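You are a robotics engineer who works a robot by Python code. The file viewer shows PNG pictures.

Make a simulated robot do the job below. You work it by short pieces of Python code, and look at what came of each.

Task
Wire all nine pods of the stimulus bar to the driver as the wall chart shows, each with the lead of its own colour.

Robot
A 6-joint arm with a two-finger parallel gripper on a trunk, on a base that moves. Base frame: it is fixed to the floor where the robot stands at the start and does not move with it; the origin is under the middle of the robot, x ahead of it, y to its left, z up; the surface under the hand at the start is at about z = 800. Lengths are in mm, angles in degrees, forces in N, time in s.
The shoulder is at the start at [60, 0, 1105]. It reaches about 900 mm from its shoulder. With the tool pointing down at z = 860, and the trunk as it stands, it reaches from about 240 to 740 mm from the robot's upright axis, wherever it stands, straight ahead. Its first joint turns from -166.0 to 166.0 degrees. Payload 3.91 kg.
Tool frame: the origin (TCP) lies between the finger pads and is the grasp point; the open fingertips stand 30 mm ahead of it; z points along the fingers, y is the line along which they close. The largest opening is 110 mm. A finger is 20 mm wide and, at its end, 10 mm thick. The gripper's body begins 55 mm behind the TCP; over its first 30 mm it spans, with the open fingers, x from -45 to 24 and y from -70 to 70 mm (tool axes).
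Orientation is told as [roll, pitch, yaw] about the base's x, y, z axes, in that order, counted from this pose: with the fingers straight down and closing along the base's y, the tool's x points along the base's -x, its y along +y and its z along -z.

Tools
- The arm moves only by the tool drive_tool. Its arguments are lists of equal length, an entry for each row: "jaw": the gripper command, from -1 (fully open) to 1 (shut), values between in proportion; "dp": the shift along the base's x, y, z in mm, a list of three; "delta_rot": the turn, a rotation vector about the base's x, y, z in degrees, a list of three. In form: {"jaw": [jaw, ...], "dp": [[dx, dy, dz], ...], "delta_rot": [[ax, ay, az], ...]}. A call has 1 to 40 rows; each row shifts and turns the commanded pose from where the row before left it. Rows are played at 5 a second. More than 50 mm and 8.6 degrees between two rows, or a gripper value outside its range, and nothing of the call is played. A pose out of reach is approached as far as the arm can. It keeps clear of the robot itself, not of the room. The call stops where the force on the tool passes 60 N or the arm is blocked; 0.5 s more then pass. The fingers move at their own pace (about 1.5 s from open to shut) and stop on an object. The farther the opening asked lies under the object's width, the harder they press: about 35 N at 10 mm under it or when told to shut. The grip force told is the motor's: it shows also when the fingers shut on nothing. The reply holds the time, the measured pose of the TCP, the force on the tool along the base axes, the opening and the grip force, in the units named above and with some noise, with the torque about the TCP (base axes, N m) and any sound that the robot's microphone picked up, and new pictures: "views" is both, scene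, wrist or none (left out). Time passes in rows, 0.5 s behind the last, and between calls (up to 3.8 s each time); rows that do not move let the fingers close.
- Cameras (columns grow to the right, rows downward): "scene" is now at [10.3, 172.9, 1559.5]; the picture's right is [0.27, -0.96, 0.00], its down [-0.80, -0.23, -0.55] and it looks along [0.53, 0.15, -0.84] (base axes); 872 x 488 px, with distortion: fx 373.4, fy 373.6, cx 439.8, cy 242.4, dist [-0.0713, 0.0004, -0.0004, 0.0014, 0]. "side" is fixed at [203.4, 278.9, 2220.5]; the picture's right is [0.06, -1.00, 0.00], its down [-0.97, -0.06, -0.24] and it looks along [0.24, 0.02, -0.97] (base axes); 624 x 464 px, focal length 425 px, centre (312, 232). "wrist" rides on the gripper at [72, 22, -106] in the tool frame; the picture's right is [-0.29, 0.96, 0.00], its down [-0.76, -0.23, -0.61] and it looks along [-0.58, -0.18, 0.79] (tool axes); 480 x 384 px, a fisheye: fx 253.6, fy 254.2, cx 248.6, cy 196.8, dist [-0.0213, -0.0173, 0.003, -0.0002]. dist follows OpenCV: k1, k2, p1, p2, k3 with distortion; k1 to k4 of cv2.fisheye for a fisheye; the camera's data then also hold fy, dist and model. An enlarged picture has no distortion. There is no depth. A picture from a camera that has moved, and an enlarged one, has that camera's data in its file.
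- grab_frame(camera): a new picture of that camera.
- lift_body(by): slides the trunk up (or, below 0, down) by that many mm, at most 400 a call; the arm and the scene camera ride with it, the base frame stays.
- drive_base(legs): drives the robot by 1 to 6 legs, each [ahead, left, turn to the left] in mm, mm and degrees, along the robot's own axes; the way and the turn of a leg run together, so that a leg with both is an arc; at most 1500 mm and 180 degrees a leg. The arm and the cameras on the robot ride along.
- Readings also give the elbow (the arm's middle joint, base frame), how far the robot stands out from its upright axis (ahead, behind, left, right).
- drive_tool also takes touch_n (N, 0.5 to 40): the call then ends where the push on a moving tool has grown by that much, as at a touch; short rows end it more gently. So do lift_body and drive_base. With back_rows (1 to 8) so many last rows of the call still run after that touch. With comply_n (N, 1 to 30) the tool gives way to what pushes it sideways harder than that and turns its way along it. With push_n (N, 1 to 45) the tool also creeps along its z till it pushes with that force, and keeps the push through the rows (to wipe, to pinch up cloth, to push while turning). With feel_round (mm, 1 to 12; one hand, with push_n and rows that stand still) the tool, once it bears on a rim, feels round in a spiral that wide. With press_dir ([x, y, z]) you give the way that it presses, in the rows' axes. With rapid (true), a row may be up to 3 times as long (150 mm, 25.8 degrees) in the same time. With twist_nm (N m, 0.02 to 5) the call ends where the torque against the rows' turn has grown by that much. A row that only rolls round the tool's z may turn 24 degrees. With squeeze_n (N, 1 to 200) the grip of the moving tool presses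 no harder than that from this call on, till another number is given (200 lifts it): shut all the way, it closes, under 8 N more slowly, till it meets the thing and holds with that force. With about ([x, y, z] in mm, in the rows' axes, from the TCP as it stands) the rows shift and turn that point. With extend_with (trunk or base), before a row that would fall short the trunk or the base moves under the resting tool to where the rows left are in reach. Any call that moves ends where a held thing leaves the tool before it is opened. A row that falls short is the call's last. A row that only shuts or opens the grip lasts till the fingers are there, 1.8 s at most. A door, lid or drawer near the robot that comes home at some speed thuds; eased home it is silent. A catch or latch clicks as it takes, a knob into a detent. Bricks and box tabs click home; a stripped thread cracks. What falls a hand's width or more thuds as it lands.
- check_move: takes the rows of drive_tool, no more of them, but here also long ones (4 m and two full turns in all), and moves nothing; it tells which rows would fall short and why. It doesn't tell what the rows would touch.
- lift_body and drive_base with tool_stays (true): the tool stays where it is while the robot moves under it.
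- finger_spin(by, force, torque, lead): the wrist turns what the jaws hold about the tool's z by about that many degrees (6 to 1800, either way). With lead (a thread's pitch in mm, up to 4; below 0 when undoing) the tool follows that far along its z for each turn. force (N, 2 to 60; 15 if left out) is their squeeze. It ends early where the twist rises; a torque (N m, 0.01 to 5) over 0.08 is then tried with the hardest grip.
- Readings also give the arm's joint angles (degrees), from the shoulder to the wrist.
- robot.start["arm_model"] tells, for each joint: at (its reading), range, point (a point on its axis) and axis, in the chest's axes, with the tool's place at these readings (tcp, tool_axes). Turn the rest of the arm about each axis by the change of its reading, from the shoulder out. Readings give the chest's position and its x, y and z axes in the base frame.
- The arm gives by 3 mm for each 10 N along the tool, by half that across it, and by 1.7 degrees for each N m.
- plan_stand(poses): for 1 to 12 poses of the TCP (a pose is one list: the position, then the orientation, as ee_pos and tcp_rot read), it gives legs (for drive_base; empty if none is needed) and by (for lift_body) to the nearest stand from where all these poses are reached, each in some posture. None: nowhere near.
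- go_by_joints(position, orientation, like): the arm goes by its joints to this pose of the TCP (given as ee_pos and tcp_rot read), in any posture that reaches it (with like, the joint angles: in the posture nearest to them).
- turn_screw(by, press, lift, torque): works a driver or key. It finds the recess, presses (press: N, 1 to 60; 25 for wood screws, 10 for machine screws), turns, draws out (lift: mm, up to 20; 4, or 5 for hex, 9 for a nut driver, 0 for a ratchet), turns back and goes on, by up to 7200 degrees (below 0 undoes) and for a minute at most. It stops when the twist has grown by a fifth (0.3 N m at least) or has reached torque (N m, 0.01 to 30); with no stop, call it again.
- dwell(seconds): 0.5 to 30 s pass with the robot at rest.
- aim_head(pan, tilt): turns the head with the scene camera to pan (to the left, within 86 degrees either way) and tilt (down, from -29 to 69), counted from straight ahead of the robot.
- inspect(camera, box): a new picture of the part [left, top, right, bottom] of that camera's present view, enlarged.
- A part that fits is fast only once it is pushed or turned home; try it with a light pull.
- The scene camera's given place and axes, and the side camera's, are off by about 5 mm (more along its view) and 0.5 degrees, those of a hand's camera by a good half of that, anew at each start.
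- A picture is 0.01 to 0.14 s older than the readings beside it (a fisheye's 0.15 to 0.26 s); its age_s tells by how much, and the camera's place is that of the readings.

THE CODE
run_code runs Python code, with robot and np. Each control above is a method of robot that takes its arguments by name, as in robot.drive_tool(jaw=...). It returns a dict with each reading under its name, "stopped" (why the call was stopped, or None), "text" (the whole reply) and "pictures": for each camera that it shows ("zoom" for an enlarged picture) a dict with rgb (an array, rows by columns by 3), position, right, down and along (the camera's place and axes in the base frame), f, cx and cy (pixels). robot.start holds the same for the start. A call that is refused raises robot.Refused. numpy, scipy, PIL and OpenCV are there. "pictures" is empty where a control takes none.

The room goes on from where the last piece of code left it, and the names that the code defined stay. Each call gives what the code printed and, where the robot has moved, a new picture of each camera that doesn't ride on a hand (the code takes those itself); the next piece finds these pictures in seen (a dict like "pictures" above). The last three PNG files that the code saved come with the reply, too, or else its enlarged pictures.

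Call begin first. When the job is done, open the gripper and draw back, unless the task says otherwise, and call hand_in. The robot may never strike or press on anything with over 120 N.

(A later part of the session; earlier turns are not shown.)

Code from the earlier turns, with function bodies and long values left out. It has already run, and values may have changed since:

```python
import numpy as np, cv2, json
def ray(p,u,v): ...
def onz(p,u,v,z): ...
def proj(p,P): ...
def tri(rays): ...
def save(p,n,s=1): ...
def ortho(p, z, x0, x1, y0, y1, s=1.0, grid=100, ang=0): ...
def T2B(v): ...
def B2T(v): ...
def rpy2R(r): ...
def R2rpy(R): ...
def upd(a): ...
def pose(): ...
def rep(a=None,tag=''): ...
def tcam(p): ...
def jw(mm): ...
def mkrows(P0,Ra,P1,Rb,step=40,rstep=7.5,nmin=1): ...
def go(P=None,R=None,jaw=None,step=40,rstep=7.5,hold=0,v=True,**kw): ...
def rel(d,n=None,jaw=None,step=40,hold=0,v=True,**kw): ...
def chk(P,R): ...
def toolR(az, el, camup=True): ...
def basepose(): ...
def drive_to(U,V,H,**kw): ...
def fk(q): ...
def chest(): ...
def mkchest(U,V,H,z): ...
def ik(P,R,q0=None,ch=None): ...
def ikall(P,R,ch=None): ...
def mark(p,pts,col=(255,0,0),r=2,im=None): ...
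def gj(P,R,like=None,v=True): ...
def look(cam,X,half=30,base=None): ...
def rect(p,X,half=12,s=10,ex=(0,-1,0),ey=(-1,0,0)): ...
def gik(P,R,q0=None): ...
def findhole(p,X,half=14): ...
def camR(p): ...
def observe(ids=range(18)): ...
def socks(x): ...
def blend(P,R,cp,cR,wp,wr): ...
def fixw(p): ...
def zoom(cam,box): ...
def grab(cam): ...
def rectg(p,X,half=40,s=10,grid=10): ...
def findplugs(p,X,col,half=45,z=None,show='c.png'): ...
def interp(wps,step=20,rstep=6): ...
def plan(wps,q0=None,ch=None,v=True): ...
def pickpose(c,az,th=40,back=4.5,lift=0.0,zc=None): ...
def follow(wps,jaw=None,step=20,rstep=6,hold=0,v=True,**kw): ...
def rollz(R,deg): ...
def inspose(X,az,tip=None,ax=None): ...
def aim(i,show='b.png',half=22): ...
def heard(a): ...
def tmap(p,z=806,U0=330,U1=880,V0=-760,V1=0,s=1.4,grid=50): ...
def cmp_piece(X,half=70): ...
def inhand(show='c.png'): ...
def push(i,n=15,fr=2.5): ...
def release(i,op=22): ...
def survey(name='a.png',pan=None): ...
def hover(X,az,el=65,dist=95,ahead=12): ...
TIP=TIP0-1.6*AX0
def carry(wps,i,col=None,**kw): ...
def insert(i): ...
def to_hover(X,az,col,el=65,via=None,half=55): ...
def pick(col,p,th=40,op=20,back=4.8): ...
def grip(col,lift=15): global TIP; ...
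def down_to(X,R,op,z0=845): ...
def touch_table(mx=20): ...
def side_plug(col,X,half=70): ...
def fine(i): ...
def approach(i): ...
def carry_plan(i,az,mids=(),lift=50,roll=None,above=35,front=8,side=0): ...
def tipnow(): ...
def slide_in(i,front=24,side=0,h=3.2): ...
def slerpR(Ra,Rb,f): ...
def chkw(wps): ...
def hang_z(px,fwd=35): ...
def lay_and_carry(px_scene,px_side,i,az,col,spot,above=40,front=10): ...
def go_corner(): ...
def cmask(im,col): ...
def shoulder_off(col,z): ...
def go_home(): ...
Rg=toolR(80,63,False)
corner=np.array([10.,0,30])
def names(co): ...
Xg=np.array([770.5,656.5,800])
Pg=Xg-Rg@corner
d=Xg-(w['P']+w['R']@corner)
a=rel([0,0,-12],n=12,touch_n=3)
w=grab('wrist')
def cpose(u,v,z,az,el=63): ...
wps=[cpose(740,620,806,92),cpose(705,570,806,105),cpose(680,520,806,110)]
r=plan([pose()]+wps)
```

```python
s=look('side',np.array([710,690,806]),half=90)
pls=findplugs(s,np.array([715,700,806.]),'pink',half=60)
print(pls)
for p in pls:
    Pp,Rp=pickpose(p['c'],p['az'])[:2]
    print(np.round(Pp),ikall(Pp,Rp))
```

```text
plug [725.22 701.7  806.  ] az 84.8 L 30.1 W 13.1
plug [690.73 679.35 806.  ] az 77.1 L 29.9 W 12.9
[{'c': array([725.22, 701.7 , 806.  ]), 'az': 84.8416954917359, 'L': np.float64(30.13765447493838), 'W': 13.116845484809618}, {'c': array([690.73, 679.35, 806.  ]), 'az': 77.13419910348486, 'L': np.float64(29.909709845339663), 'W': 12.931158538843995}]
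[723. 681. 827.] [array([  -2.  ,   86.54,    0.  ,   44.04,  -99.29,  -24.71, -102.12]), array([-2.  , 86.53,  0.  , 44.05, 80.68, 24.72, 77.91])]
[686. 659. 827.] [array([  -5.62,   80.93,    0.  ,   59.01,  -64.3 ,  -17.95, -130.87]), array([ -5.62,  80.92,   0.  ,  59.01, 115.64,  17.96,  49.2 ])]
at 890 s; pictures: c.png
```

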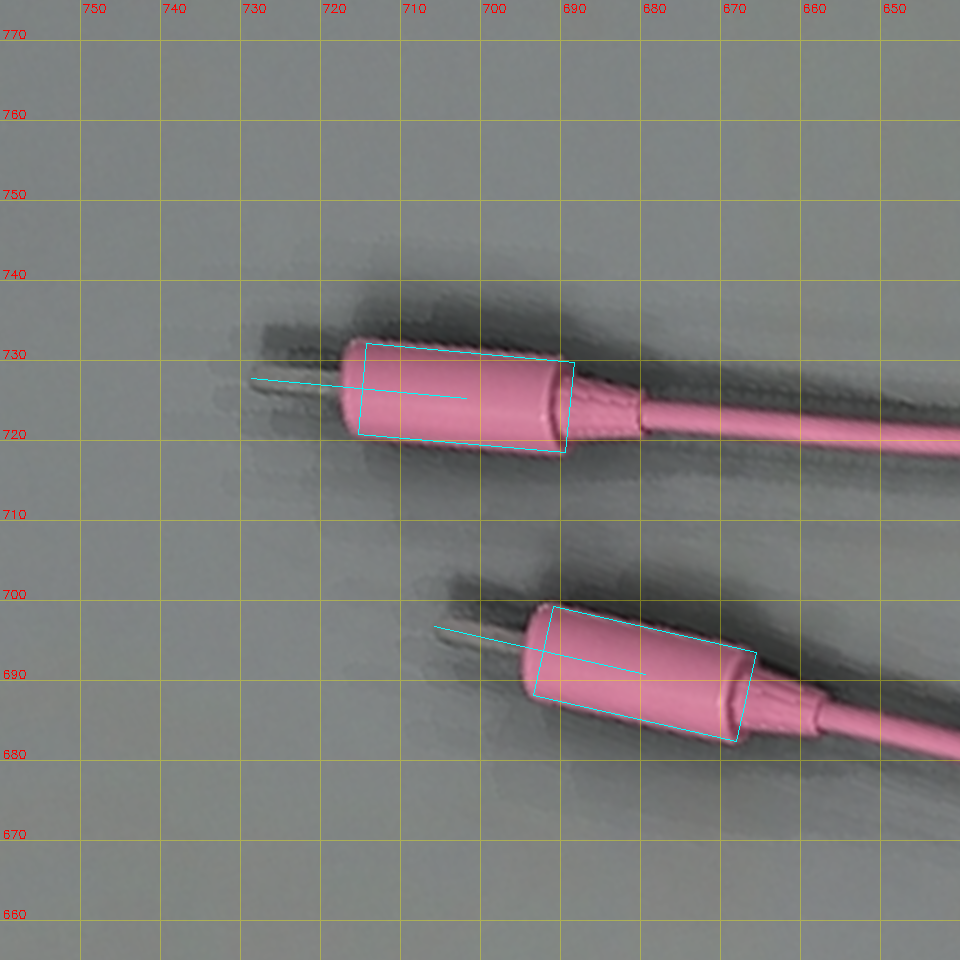

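```python
wps=[cpose(700,520,806,130,70),cpose(735,505,806,145,75)]
r=plan([pose()]+wps)
if r['err']<1 and r['jump']<30 and r['umax']<850:
    follow(wps,step=8,rstep=4,hold=3)
    s=look('side',np.array([700,600,800]),half=240); save(s,'a.png')
    s=look('side',np.array([690,660,806]),half=100)
    pls=findplugs(s,np.array([690,665,806.]),'pink',half=65)
    for p in pls:
        Pp,Rp=pickpose(p['c'],p['az'])[:2]
        print(np.round(Pp),ikall(Pp,Rp))
```

```text
err 0.0 min|q6| 37 jump 7 lowbody 876 umax 817 min [   4.   71.    0.   48.   17.   37. -110.] max [  6.  78.   0.  69.  44.  59. -99.] end [   6.   78.    0.   48.   17.   59. -110.]
 P [731.44 506.11 837.1 ] z [-0.22  0.15 -0.96] x [ 0.79 -0.55 -0.26] F [-0.4   0.08 -0.3 ] open 1.9 13.9 q [6, 78, 0, 48, 18, 59, -110]  
plug [725.23 701.73 806.  ] az 84.6 L 30.0 W 13.1
plug [681.01 657.01 806.  ] az 95.2 L 30.0 W 13.3
[723. 681. 827.] [array([  -2.06,   86.45,    0.  ,   44.24,  -98.9 ,  -24.46, -102.32]), array([-2.07, 86.44,  0.  , 44.25, 81.07, 24.47, 77.71])]
[683. 636. 827.] [array([  -0.16,   81.57,    0.  ,   57.18,  -91.5 ,  -32.69, -120.76]), array([-0.16, 81.56,  0.  , 57.19, 88.47, 32.7 , 59.27])]
at 893 s; pictures: scene, side, a.png, c.png
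```

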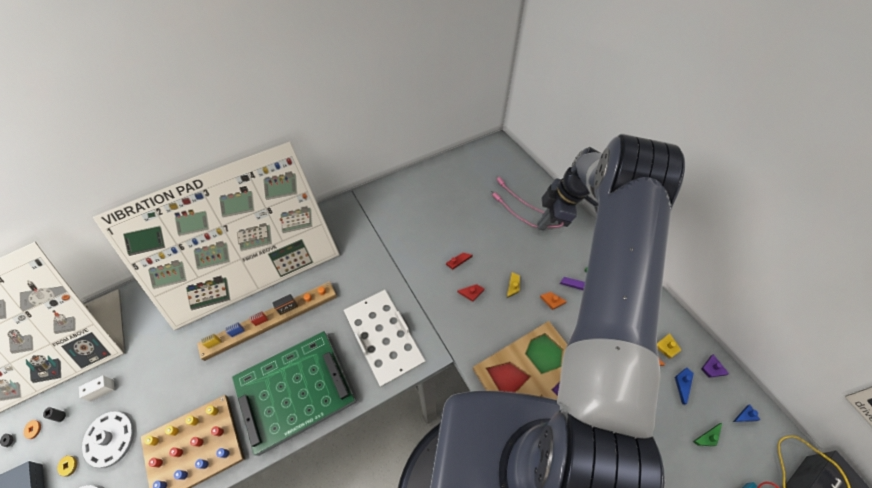

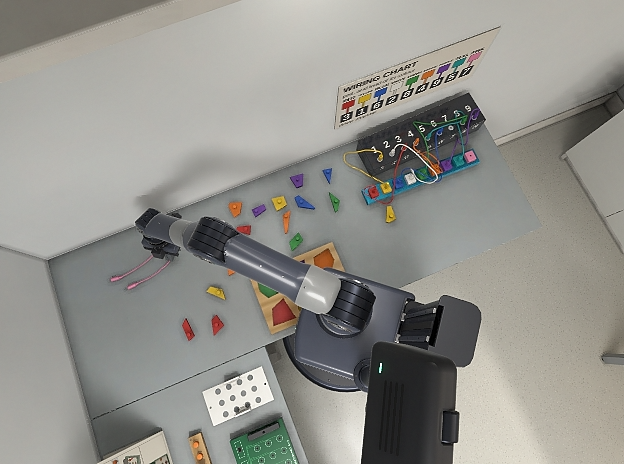

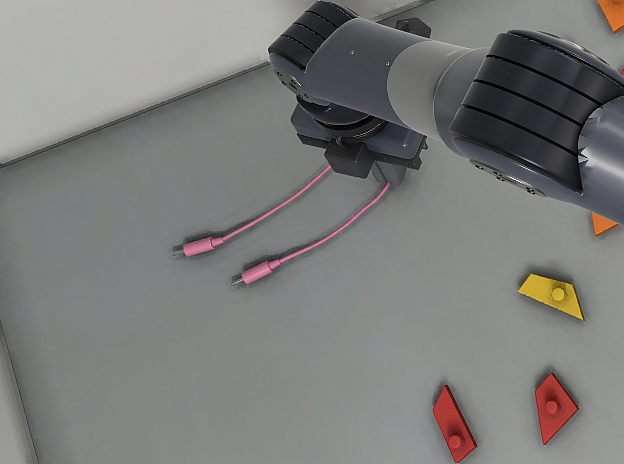

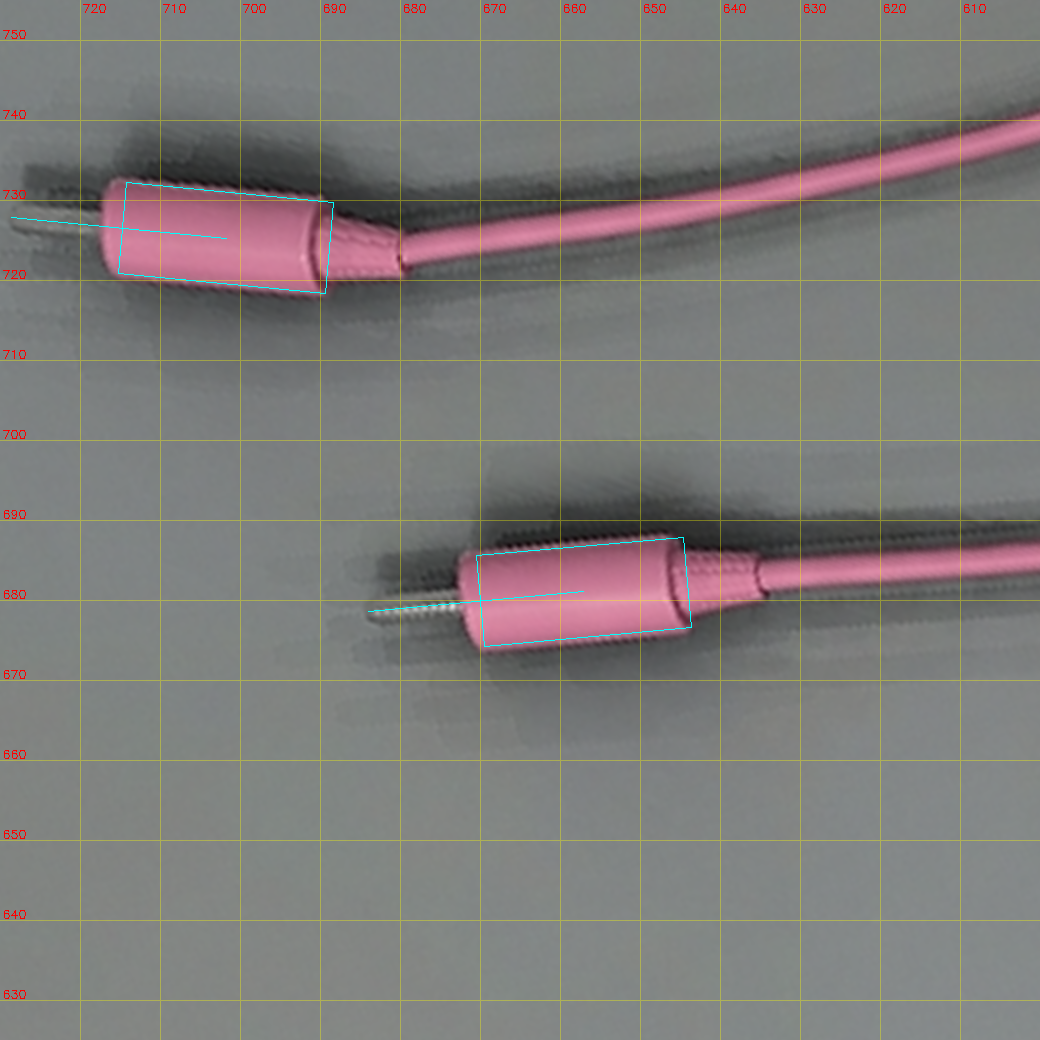

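```python
rel([0,0,-4],n=2,hold=1,v=False)
rel([0,0,0],n=1,jaw=jw(20),hold=4,squeeze_n=200)
rel([-8,0,60],step=15,hold=1)
wps=[(np.array([670,500,980.]),toolR(110,90,False)),(np.array([650,500,990.]),toolR(50,90,False)),(np.array([650,510,990.]),toolR(160,90,True)),(np.array([660,540,970.]),toolR(110,80,True))]
r=plan([pose()]+wps)
if r['err']<1 and r['jump']<30 and r['umax']<850:
    follow(wps,step=20,rstep=7,hold=1)
    pl=to_hover(np.array([681,657,806.]),95,'pink')
    print(pl)
```

```text
P [731.42 507.   834.3 ] z [-0.22  0.15 -0.96] x [ 0.79 -0.55 -0.26] F [-0.67 -0.24 -0.7 ] open 19.8 0.0 q [6, 78, 0, 47, 18, 59, -110]  
 P [722.96 507.38 893.5 ] z [-0.22  0.15 -0.96] x [ 0.79 -0.55 -0.26] F [0.58 0.28 0.  ] open 19.8 0.0 q [5, 70, 0, 52, 17, 61, -109]  
err 0.0 min|q6| 54 jump 11 lowbody 940 umax 806 min [  -6.   52.    0.   52.   -0.   54. -109.] max [  5.  70.   0.  69.  17.  61. 118.] end [ -4.  57.   0.  64.  10.  54. 118.]
 P [660.82 539.46 968.1 ] z [-0.06  0.17 -0.98] x [-0.34  0.92  0.18] F [-0.32  0.26  0.8 ] open 19.8 0.0 q [-4, 57, 0, 64, 10, 54, 118]  
err 0.0 min|q6| 37 jump 7 lowbody 931 umax 761 min [ -7.  50.   0.  57.  10.  37. 118.] max [ -3.  70.   0.  69.  28.  55. 122.] end [ -3.  70.   0.  57.  28.  37. 118.]
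plug [728.8  700.68 806.  ] az 84.2 L 22.7 W 12.5
plug [683.41 660.19 806.  ] az 93.9 L 27.2 W 12.5
[{'c': array([728.8 , 700.68, 806.  ]), 'az': 84.20150686134032, 'L': np.float64(22.73289200826092), 'W': 12.489079650326282}, {'c': array([683.41, 660.19, 806.  ]), 'az': 93.90622144460555, 'L': np.float64(27.24318340377139), 'W': 12.51348766177066}]
at 907 s; pictures: scene, side, a.png, c.png
```

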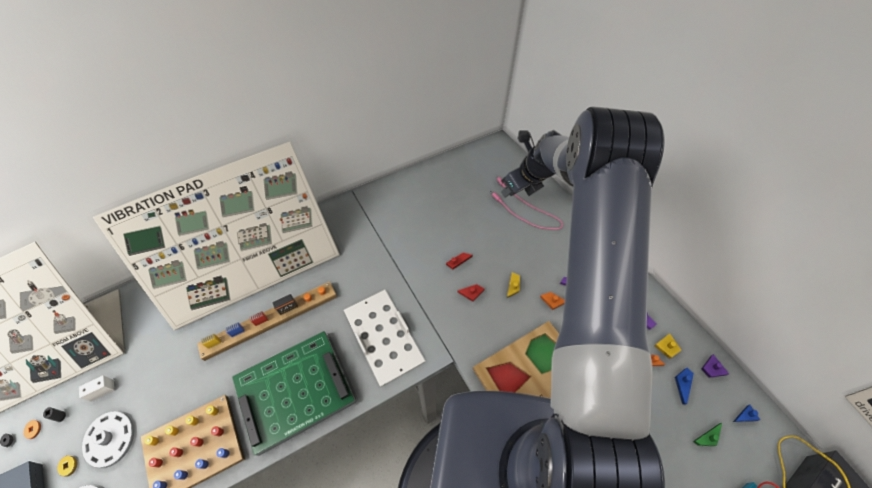

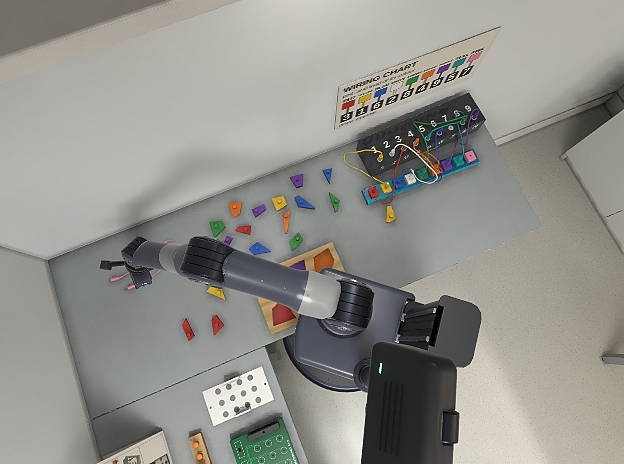

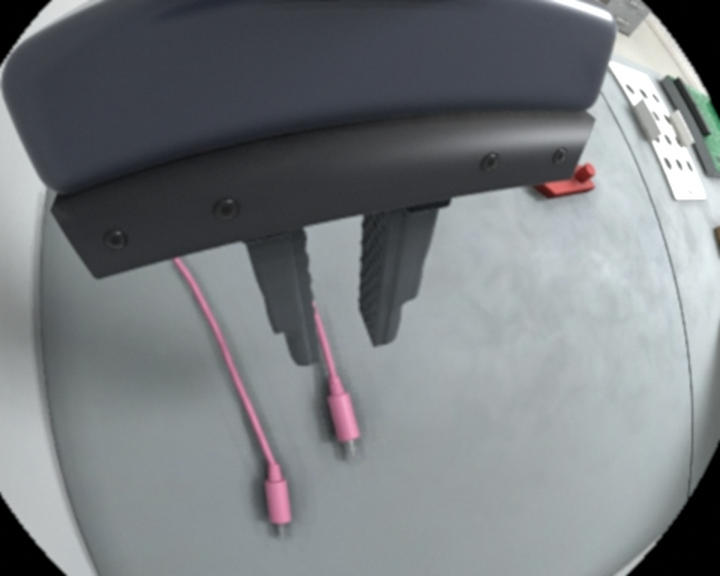

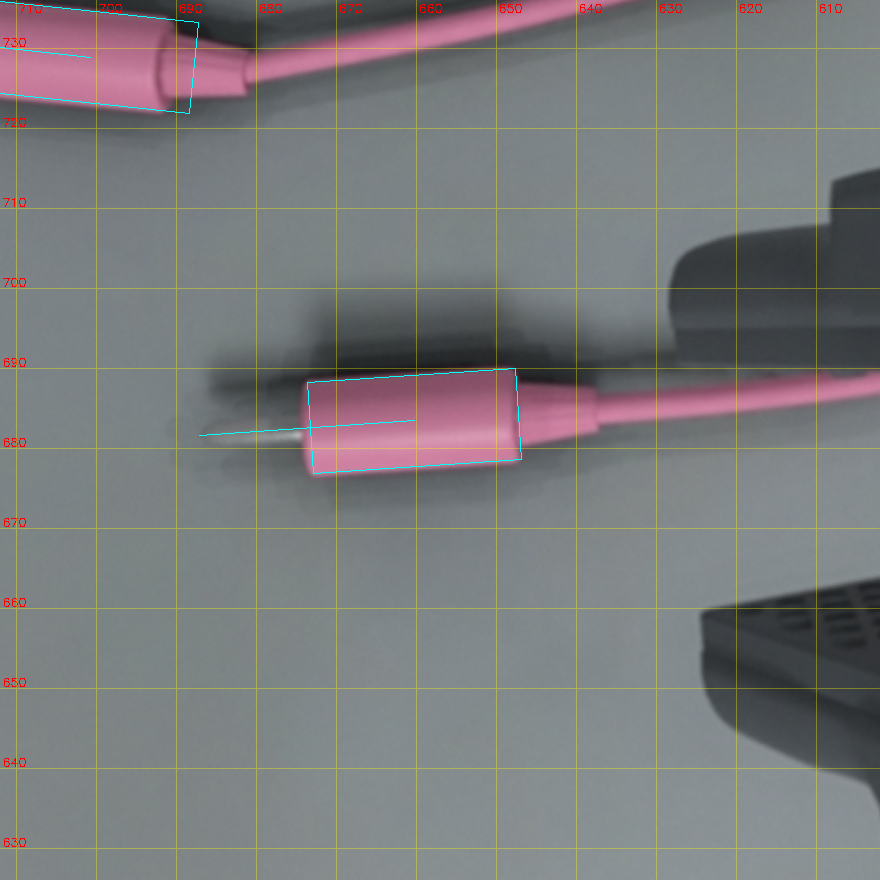

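```python
p=pl[1]
ok=pick('pink',p) and grip('pink')
print(ok,TIP)
```

```text
err 0.0 min|q6| 30 jump 17 lowbody 848 umax 760 min [-3. 69.  0. 57. 27. 30. 61.] max [ -1.  79.   0.  60.  88.  37. 119.] end [-1. 79.  0. 59. 88. 32. 61.]
resid [ -1.74   0.19 -17.26]
corner [684.2  655.87 799.26] True off 1.15
 P [684.63 641.89 842.4 ] z [-0.05  0.76 -0.64] x [-0.04  0.64  0.76] F [-0.52 -1.08  0.5 ] open 10.2 35.1 q [-1, 80, 0, 58, 88, 32, 62]  
held off 1.75
True [15.62  0.4  51.24]
at 913 s; pictures: scene, side, b.png
```

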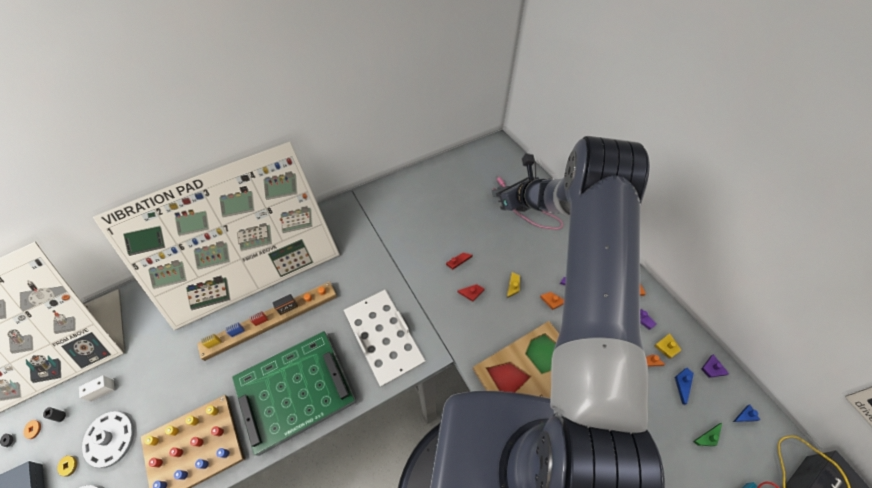

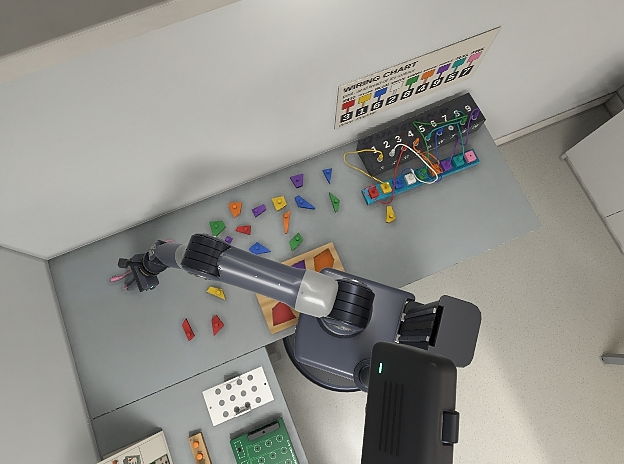

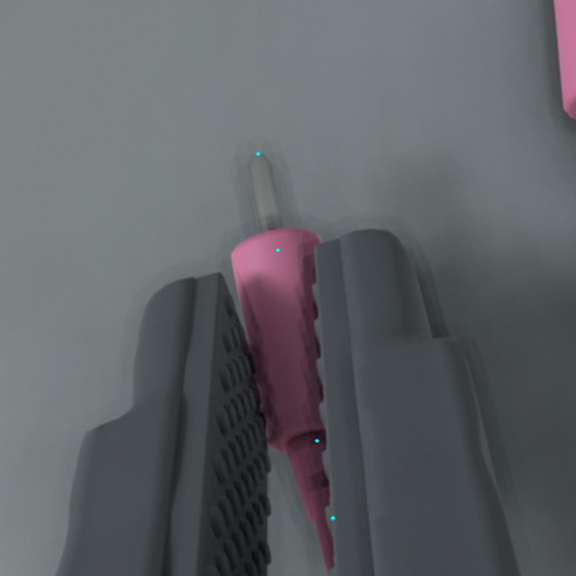

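```python
P,R=pose(); Rh=toolR(50,55,False)
wps=[(np.array([682,632,890.]),R),(np.array([678,612,980.]),toolR(115,65,True)),(np.array([675,595,1070.]),toolR(165,88,True)),(np.array([675,590,1170.]),toolR(50,82,False)),(np.array([680,595,1270.]),toolR(50,62,False)),(np.array([680,595,1345.]),Rh)]
r=plan([pose()]+wps)
if r['err']<1 and r['jump']<30 and r['umax']<850:
    follow(wps,step=12,rstep=5,hold=8)
    s=look('scene',np.array([680,600,1050]),half=330); save(s,'a.png')
```

```text
err 0.0 min|q6| 31 jump 16 lowbody 848 umax 769 min [-10.  36.   0.  35.  -6.  31.   9.] max [ -0.  80.   0.  64.  88.  84. 104.] end [-10.  36.   0.  40.  -6.  69.  10.]
 P [ 680.76  592.66 1343.8 ] z [ 0.36  0.43 -0.83] x [-0.53 -0.63 -0.56] F [ 0.64 -0.52  0.3 ] open 10.2 34.9 q [-10, 36, 0, 40, -6, 70, 10]
at 927 s; pictures: scene, side, a.png
```

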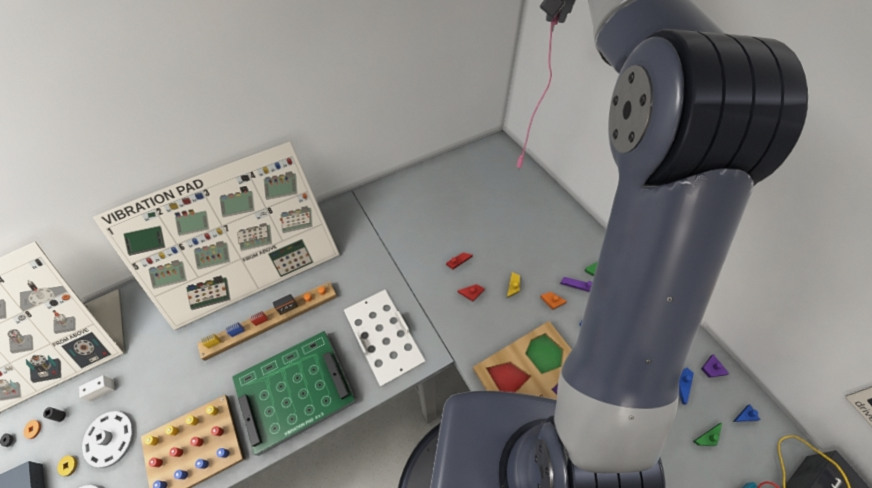

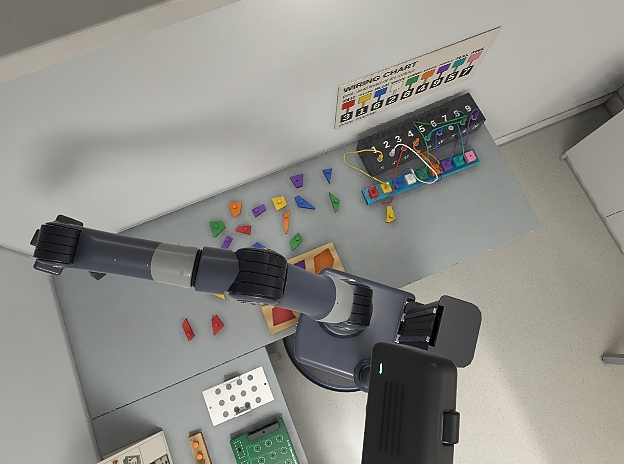

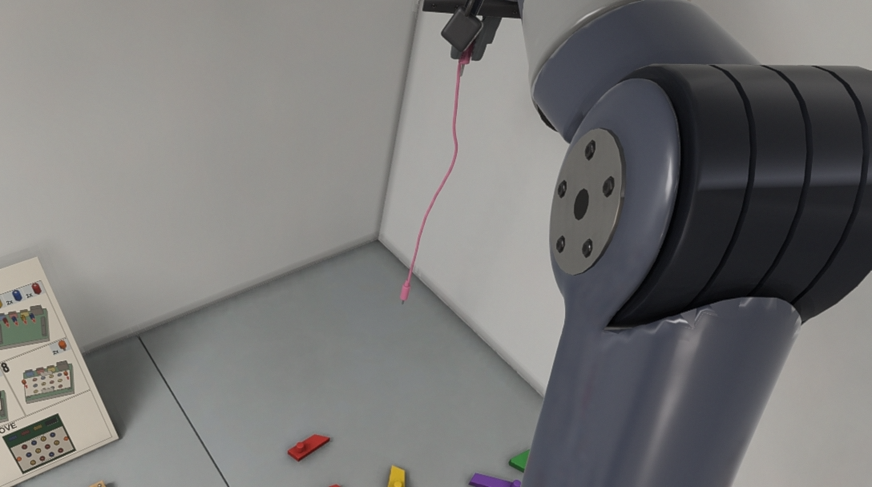

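```python
robot_=robot.dwell(seconds=2); upd(robot_)
sc=grab('scene'); P,R=pose()
o,dv=ray(sc,517,170)[:2] if False else (None,None)
rr=ray(sc,517,170); print(rr)
o,dv=rr
t=np.dot(P[:2]+[10,10]-o[:2],dv[:2])/np.dot(dv[:2],dv[:2]); print('tip approx',o+t*dv)
w=grab('wrist'); save(w,'a.png',2)
inhand('b.png'); print(shoulder_off('pink',zoom('wrist',[190,100,310,196])) if False else '')
```

```text
(array([ 185.13,  122.64, 1604.9 ]), array([ 0.52,  0.51, -0.68]))
tip approx [683.03 610.55 956.64]
at 933 s; pictures: scene, side, a.png, b.png
```

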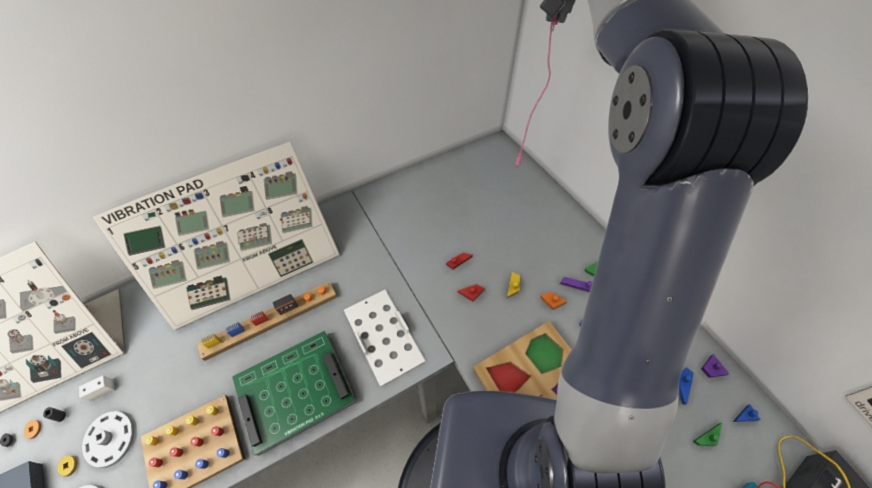

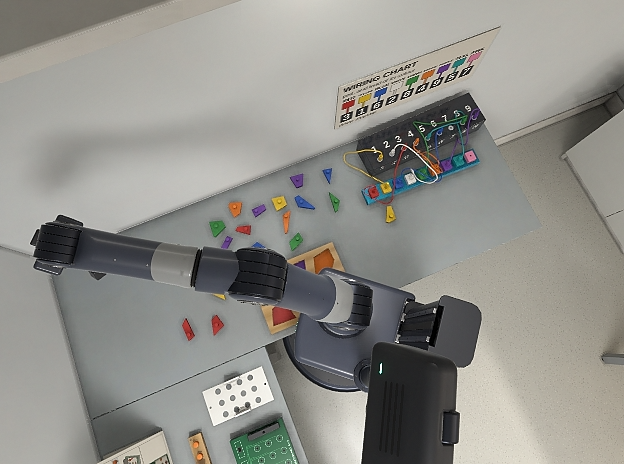

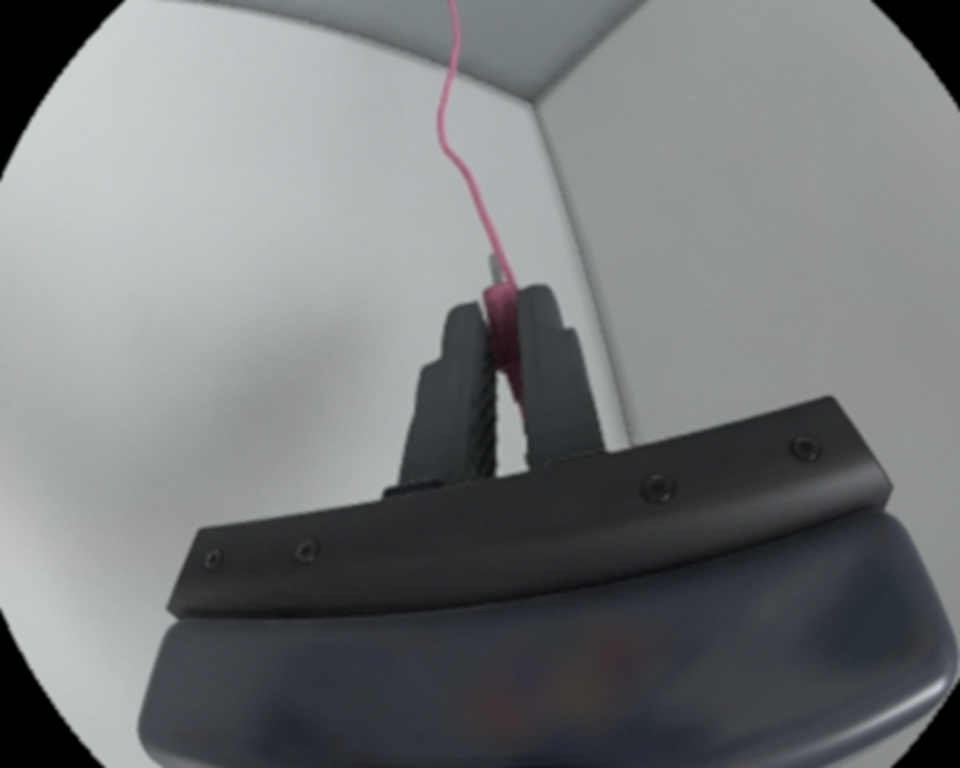

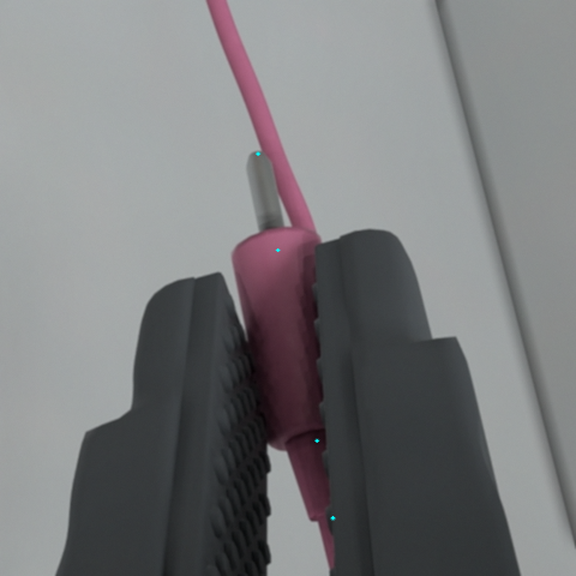

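```python
wps=[(np.array([580,335,1345.]),Rh)]
r=plan([pose()]+wps)
if r['err']<1 and r['jump']<30:
    follow(wps,step=10,hold=6)
    go_home()
    print(basepose())
```

```text
err 0.0 min|q6| 60 jump 8 lowbody 1375 umax 727 min [-10.  -9.   0.  40.  -6.  60.   0.] max [ 0. 36.  0. 92. -0. 70. 10.] end [ 0. -9.  0. 92. -0. 62.  0.]
 P [ 579.42  331.88 1344.1 ] z [ 0.37  0.44 -0.82] x [-0.53 -0.62 -0.58] F [-0.32  0.49 -0.7 ] open 10.2 35.5 q [0, -9, 0, 92, 0, 61, 0]  
base (array([  -9.79, -404.71]), 49.8) None
(array([ -11.36, -401.97]), 0.1999999999999993) None
 P [ 420.49 -403.65 1344.5 ] z [ 0.58 -0.01 -0.82] x [-0.82  0.01 -0.58] F [-0.22 -0.    0.2 ] open 10.2 34.7 q [0, -9, 0, 92, 0, 61, 0]  
(array([ -11.36, -401.97]), 0.3000000000000007)
at 951 s; pictures: scene, side
```

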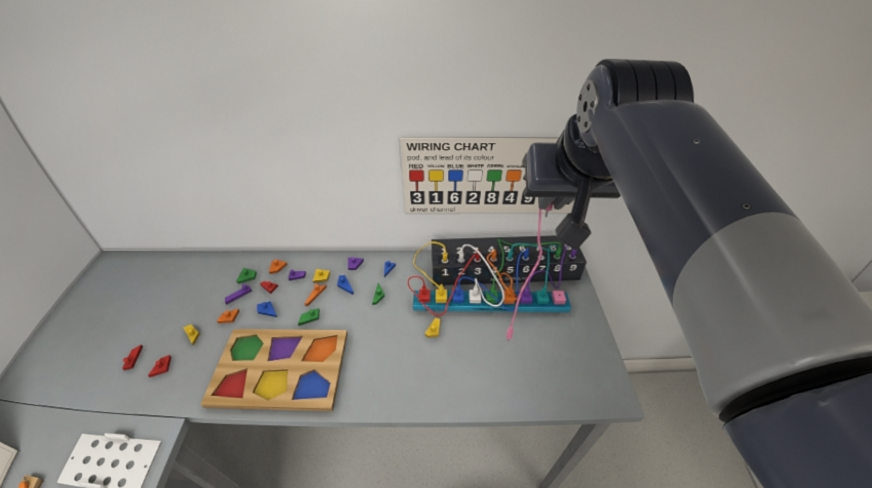

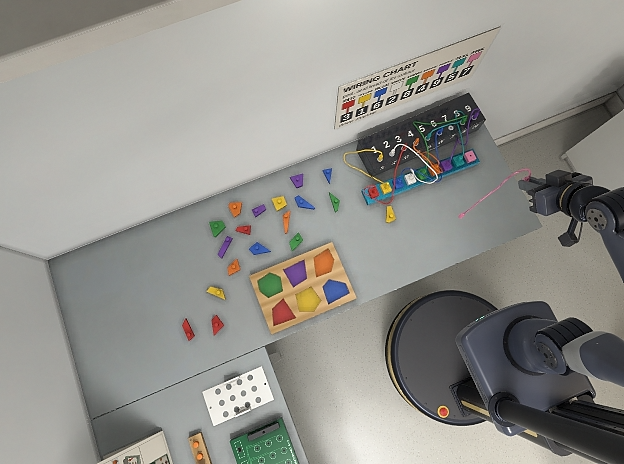

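```python
lay_and_carry((507,341),(459,219),8,12,'pink',(430,-500),above=40,front=12)
```

```text
[ 465.33 -393.88  939.9 ] [2.3057535637326767, 2.3057535637327704] [  44.84    9.76 -404.6 ]
 P [ 385.96 -509.94 1301.  ] z [ 0.58 -0.01 -0.82] x [-0.82  0.01 -0.58] F [ 0.54 -0.03 -0.2 ] open 10.2 34.9 q [26, -11, 0, 94, 16, 65, -28]  
err 0.0 min|q6| 24 jump 5 lowbody 898 umax 679 min [ 24. -10.   0.  75.  16.  24. -98.] max [ 27.  63.   0. 109.  70.  65. -28.] end [ 24.  63.   0.  75.  70.  24. -98.]
 P [ 634.76 -582.96  930.2 ] z [ 0.63  0.13 -0.77] x [-0.75 -0.16 -0.64] F [-0.23  0.22  0.  ] open 10.2 34.9 q [24, 54, 0, 80, 64, 25, -91]  
shoulder 2.05
hole [ 668.54 -579.13  839.69] 0.95 tip [ 655.31 -578.25  880.65] off [ 13.23  -0.88 -40.97] ax [-0. -0. -1.]
at 968 s; pictures: scene, side, c.png, b.png, a.png
```

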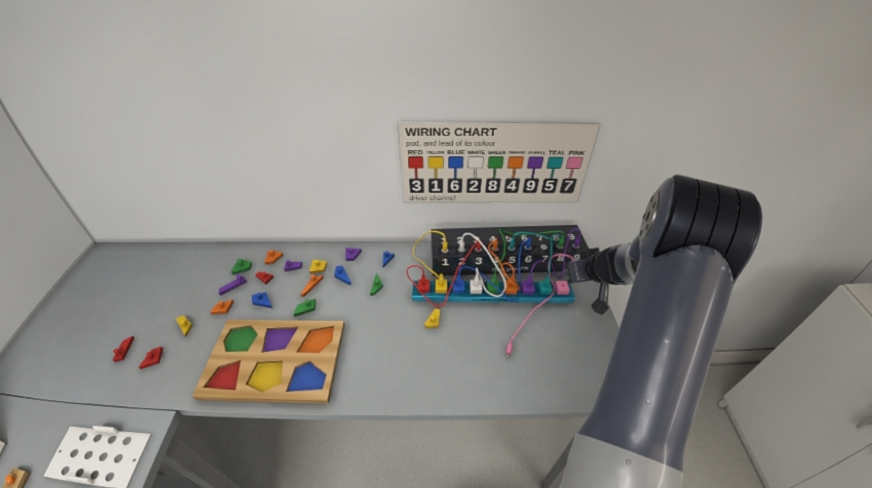

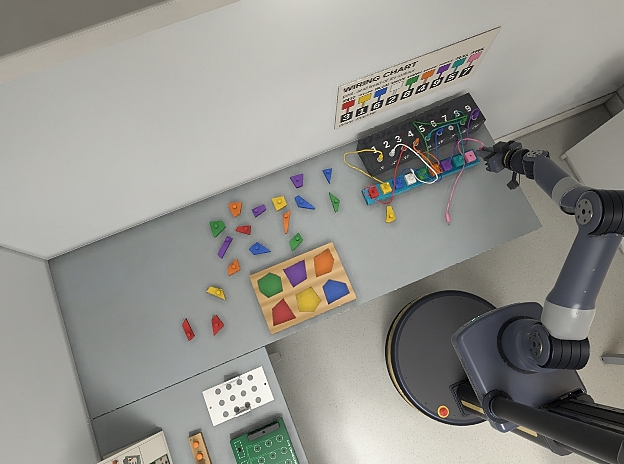

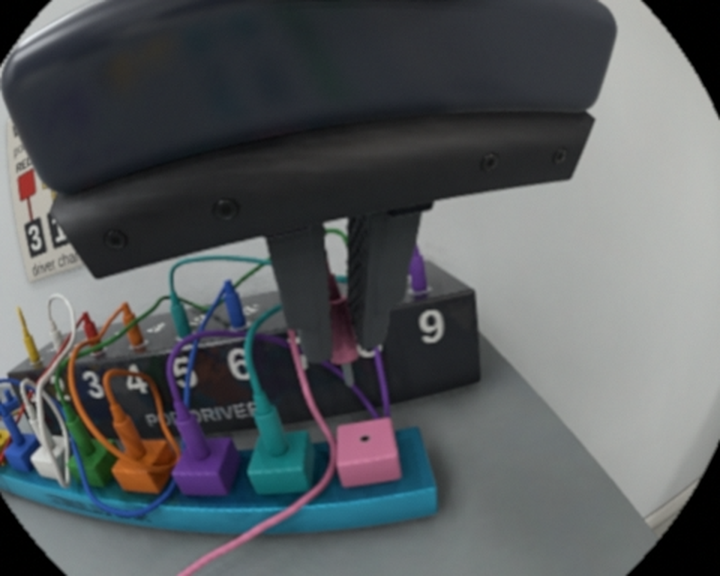

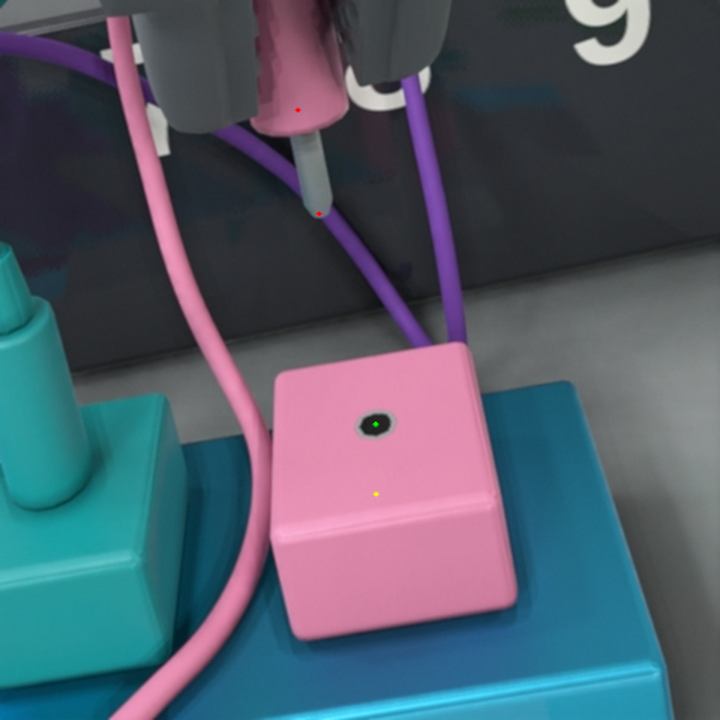

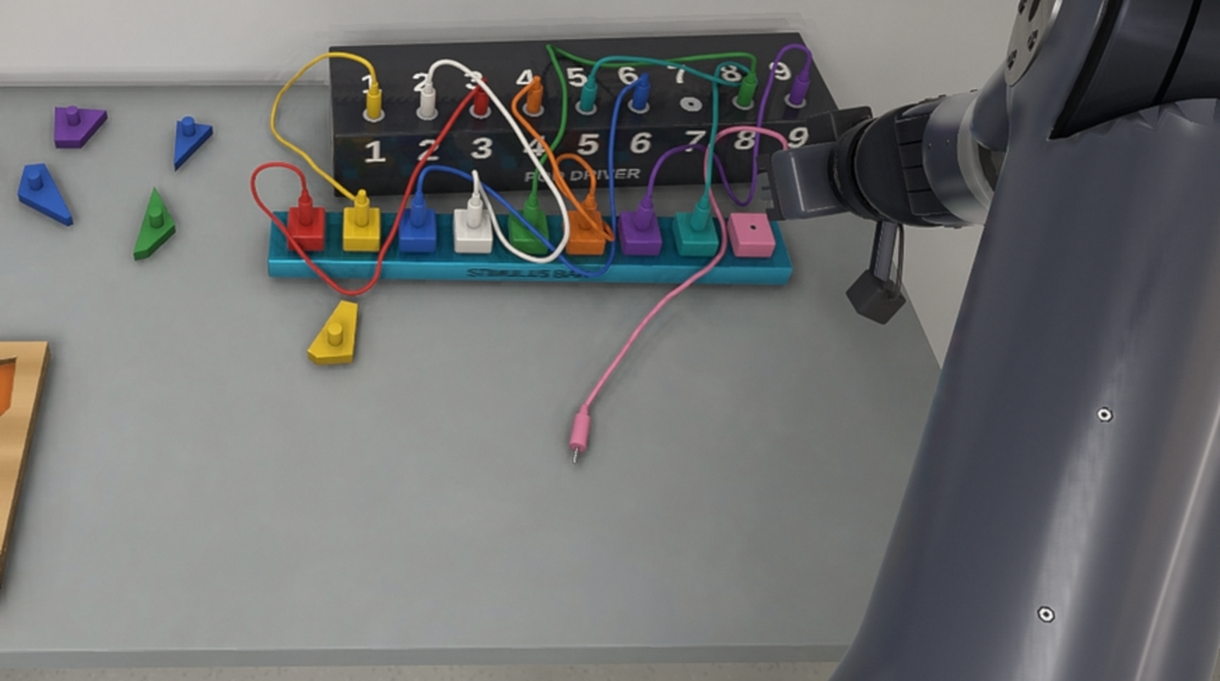

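```python
approach(8)
w=grab('wrist'); save(w,'a.png',2)
```

```text
hole [ 668.54 -579.13  839.69] 0.95 tip [ 655.31 -578.25  880.65] off [ 13.23  -0.88 -40.97] ax [-0. -0. -1.]
hole [ 668.94 -579.48  840.21] 0.96 tip [ 668.61 -580.68  846.62] off [ 0.32  1.2  -6.41] ax [-0. -0. -1.]
hole [ 668.9  -579.77  840.11] 0.93 tip [ 669.5  -578.85  842.38] off [-0.59 -0.92 -2.27] ax [-0. -0. -1.]
at 971 s; pictures: scene, side, a.png
```

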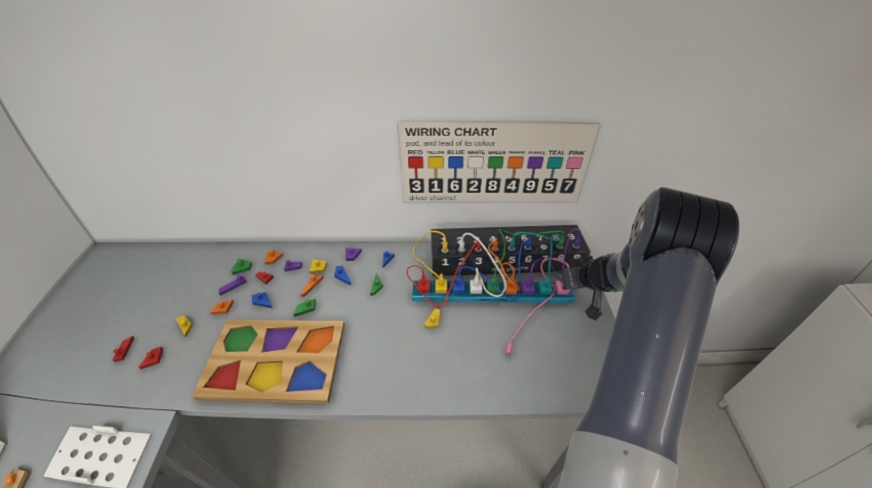

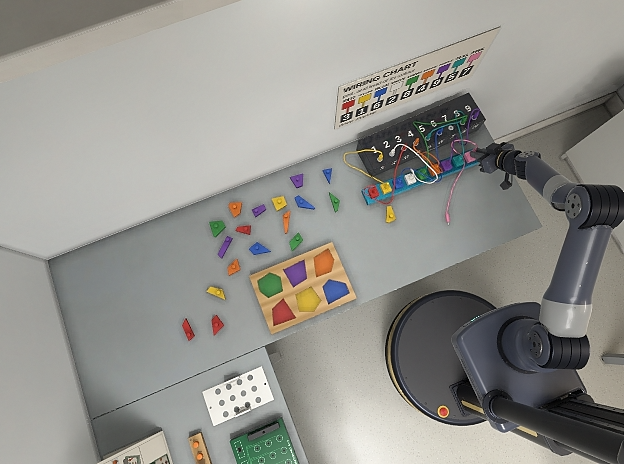

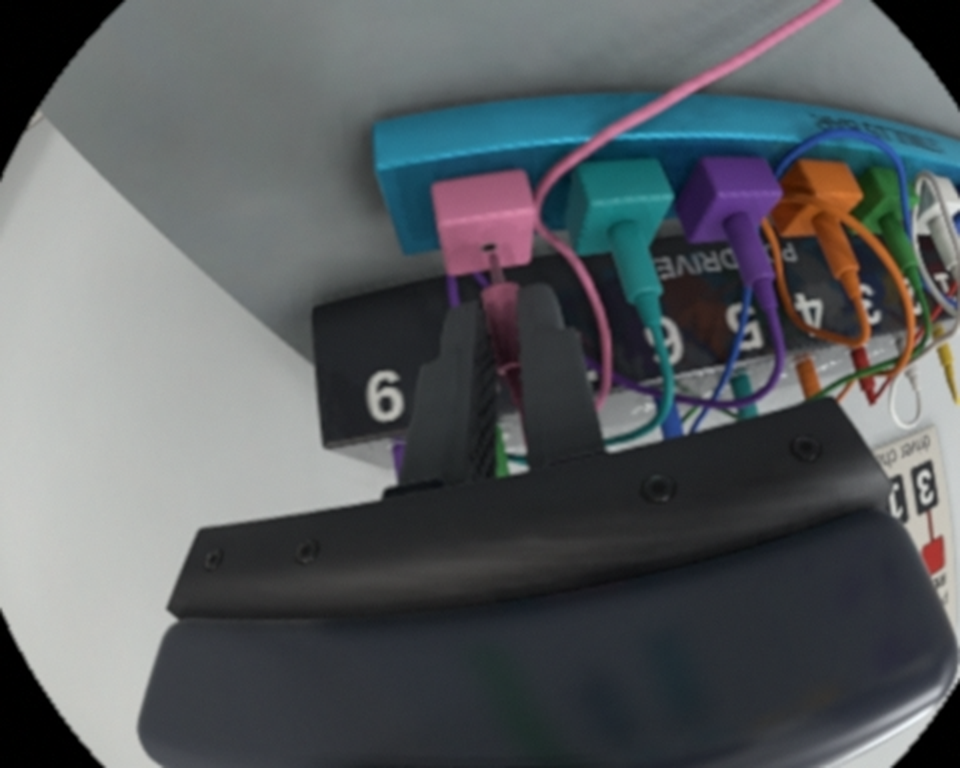

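```python
res=push(8); print(res)
if res:
    release(8)
    survey('a.png')
```

```text
['mean force: [-1.36, -0.94, 6.1]', 'the tool went since the first touch: [-1.1, -1.2, -13.2]', 'heard: snap'] stopped in row 3: it sank and bears again, or is held from two sides; the commanded pose is now the measured one
depth [ 0.75 -0.45 14.  ] ax [ 0.02  0.   -1.  ] F [-2.2, 0.2, 3.7]
True
 P [ 618.24 -589.04  914.7 ] z [ 0.64  0.14 -0.75] x [-0.74 -0.16 -0.66] F [-0.07 -0.85 -0.4 ] open 22.3 0.0 q [26, 55, 0, 83, 74, 25, -103]  
[]
at 977 s; pictures: scene, side, b.png, c.png, a.png
```

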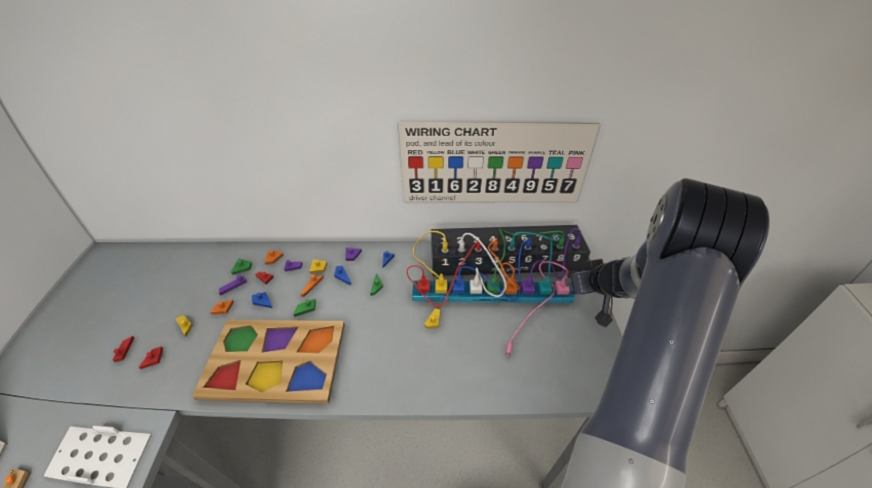

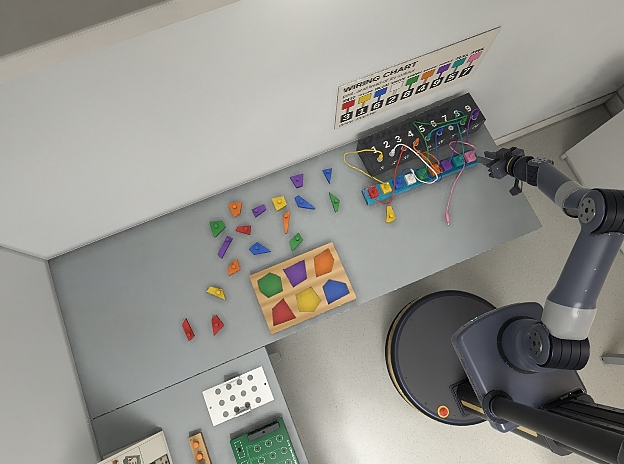

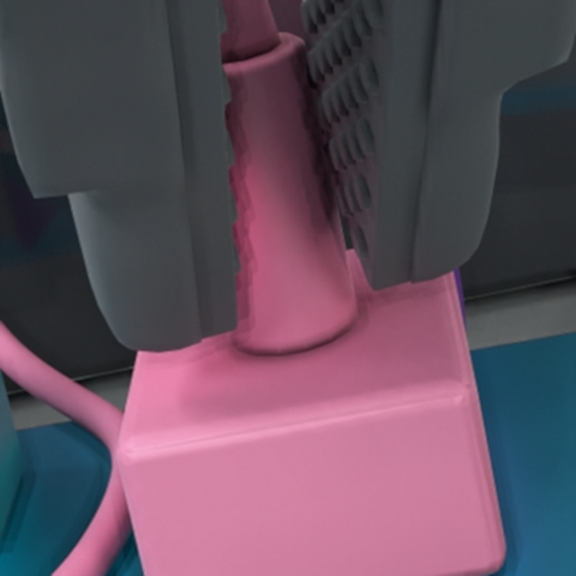

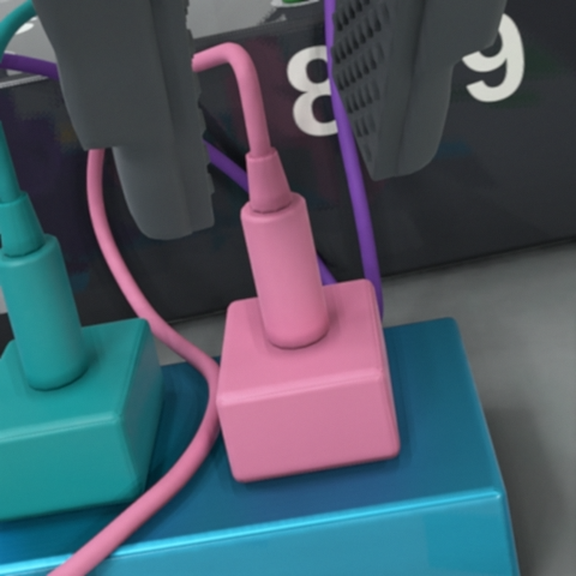

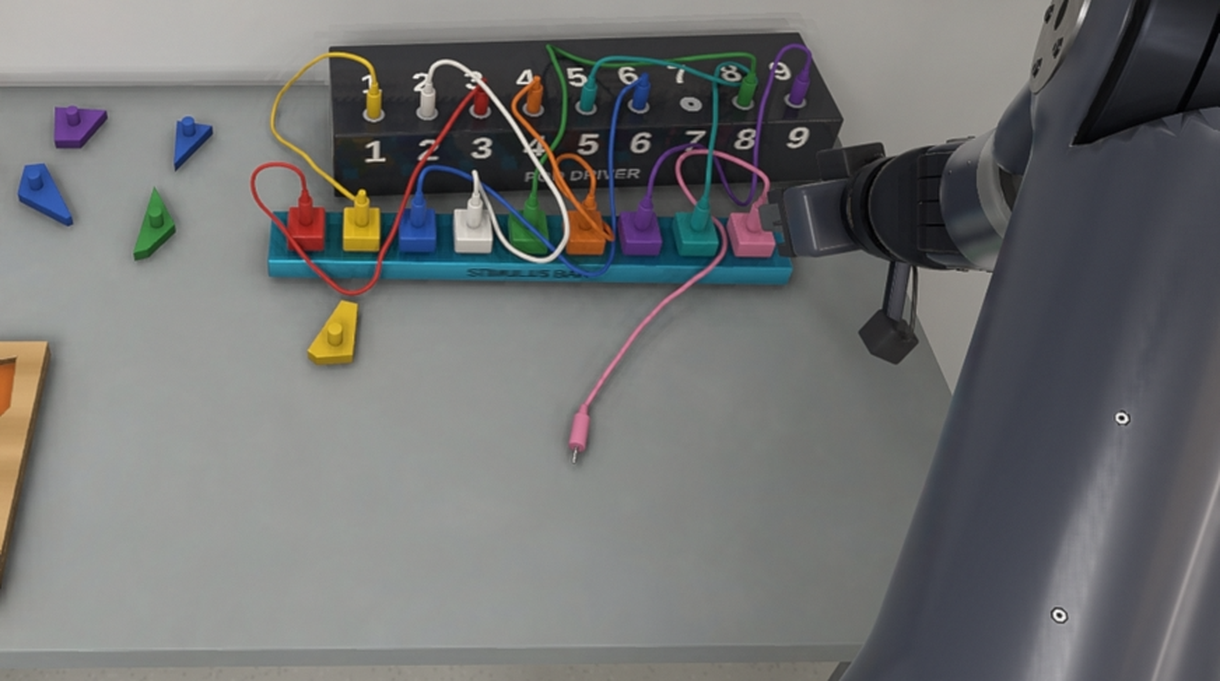

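```python
X=onz(tcam(seen['side']),448,216,806); print(X)
s=look('side',X,half=80)
pls=findplugs(s,X,'pink',half=50); print(pls)
```

```text
[ 507.12 -424.36  806.  ]
plug [ 501.33 -419.55  806.  ] az 163.6 L 28.6 W 12.8
[{'c': array([ 501.33, -419.55,  806.  ]), 'az': 163.64035427498249, 'L': np.float64(28.589540645759673), 'W': 12.795944683378092}]
at 977 s; pictures: c.png
```

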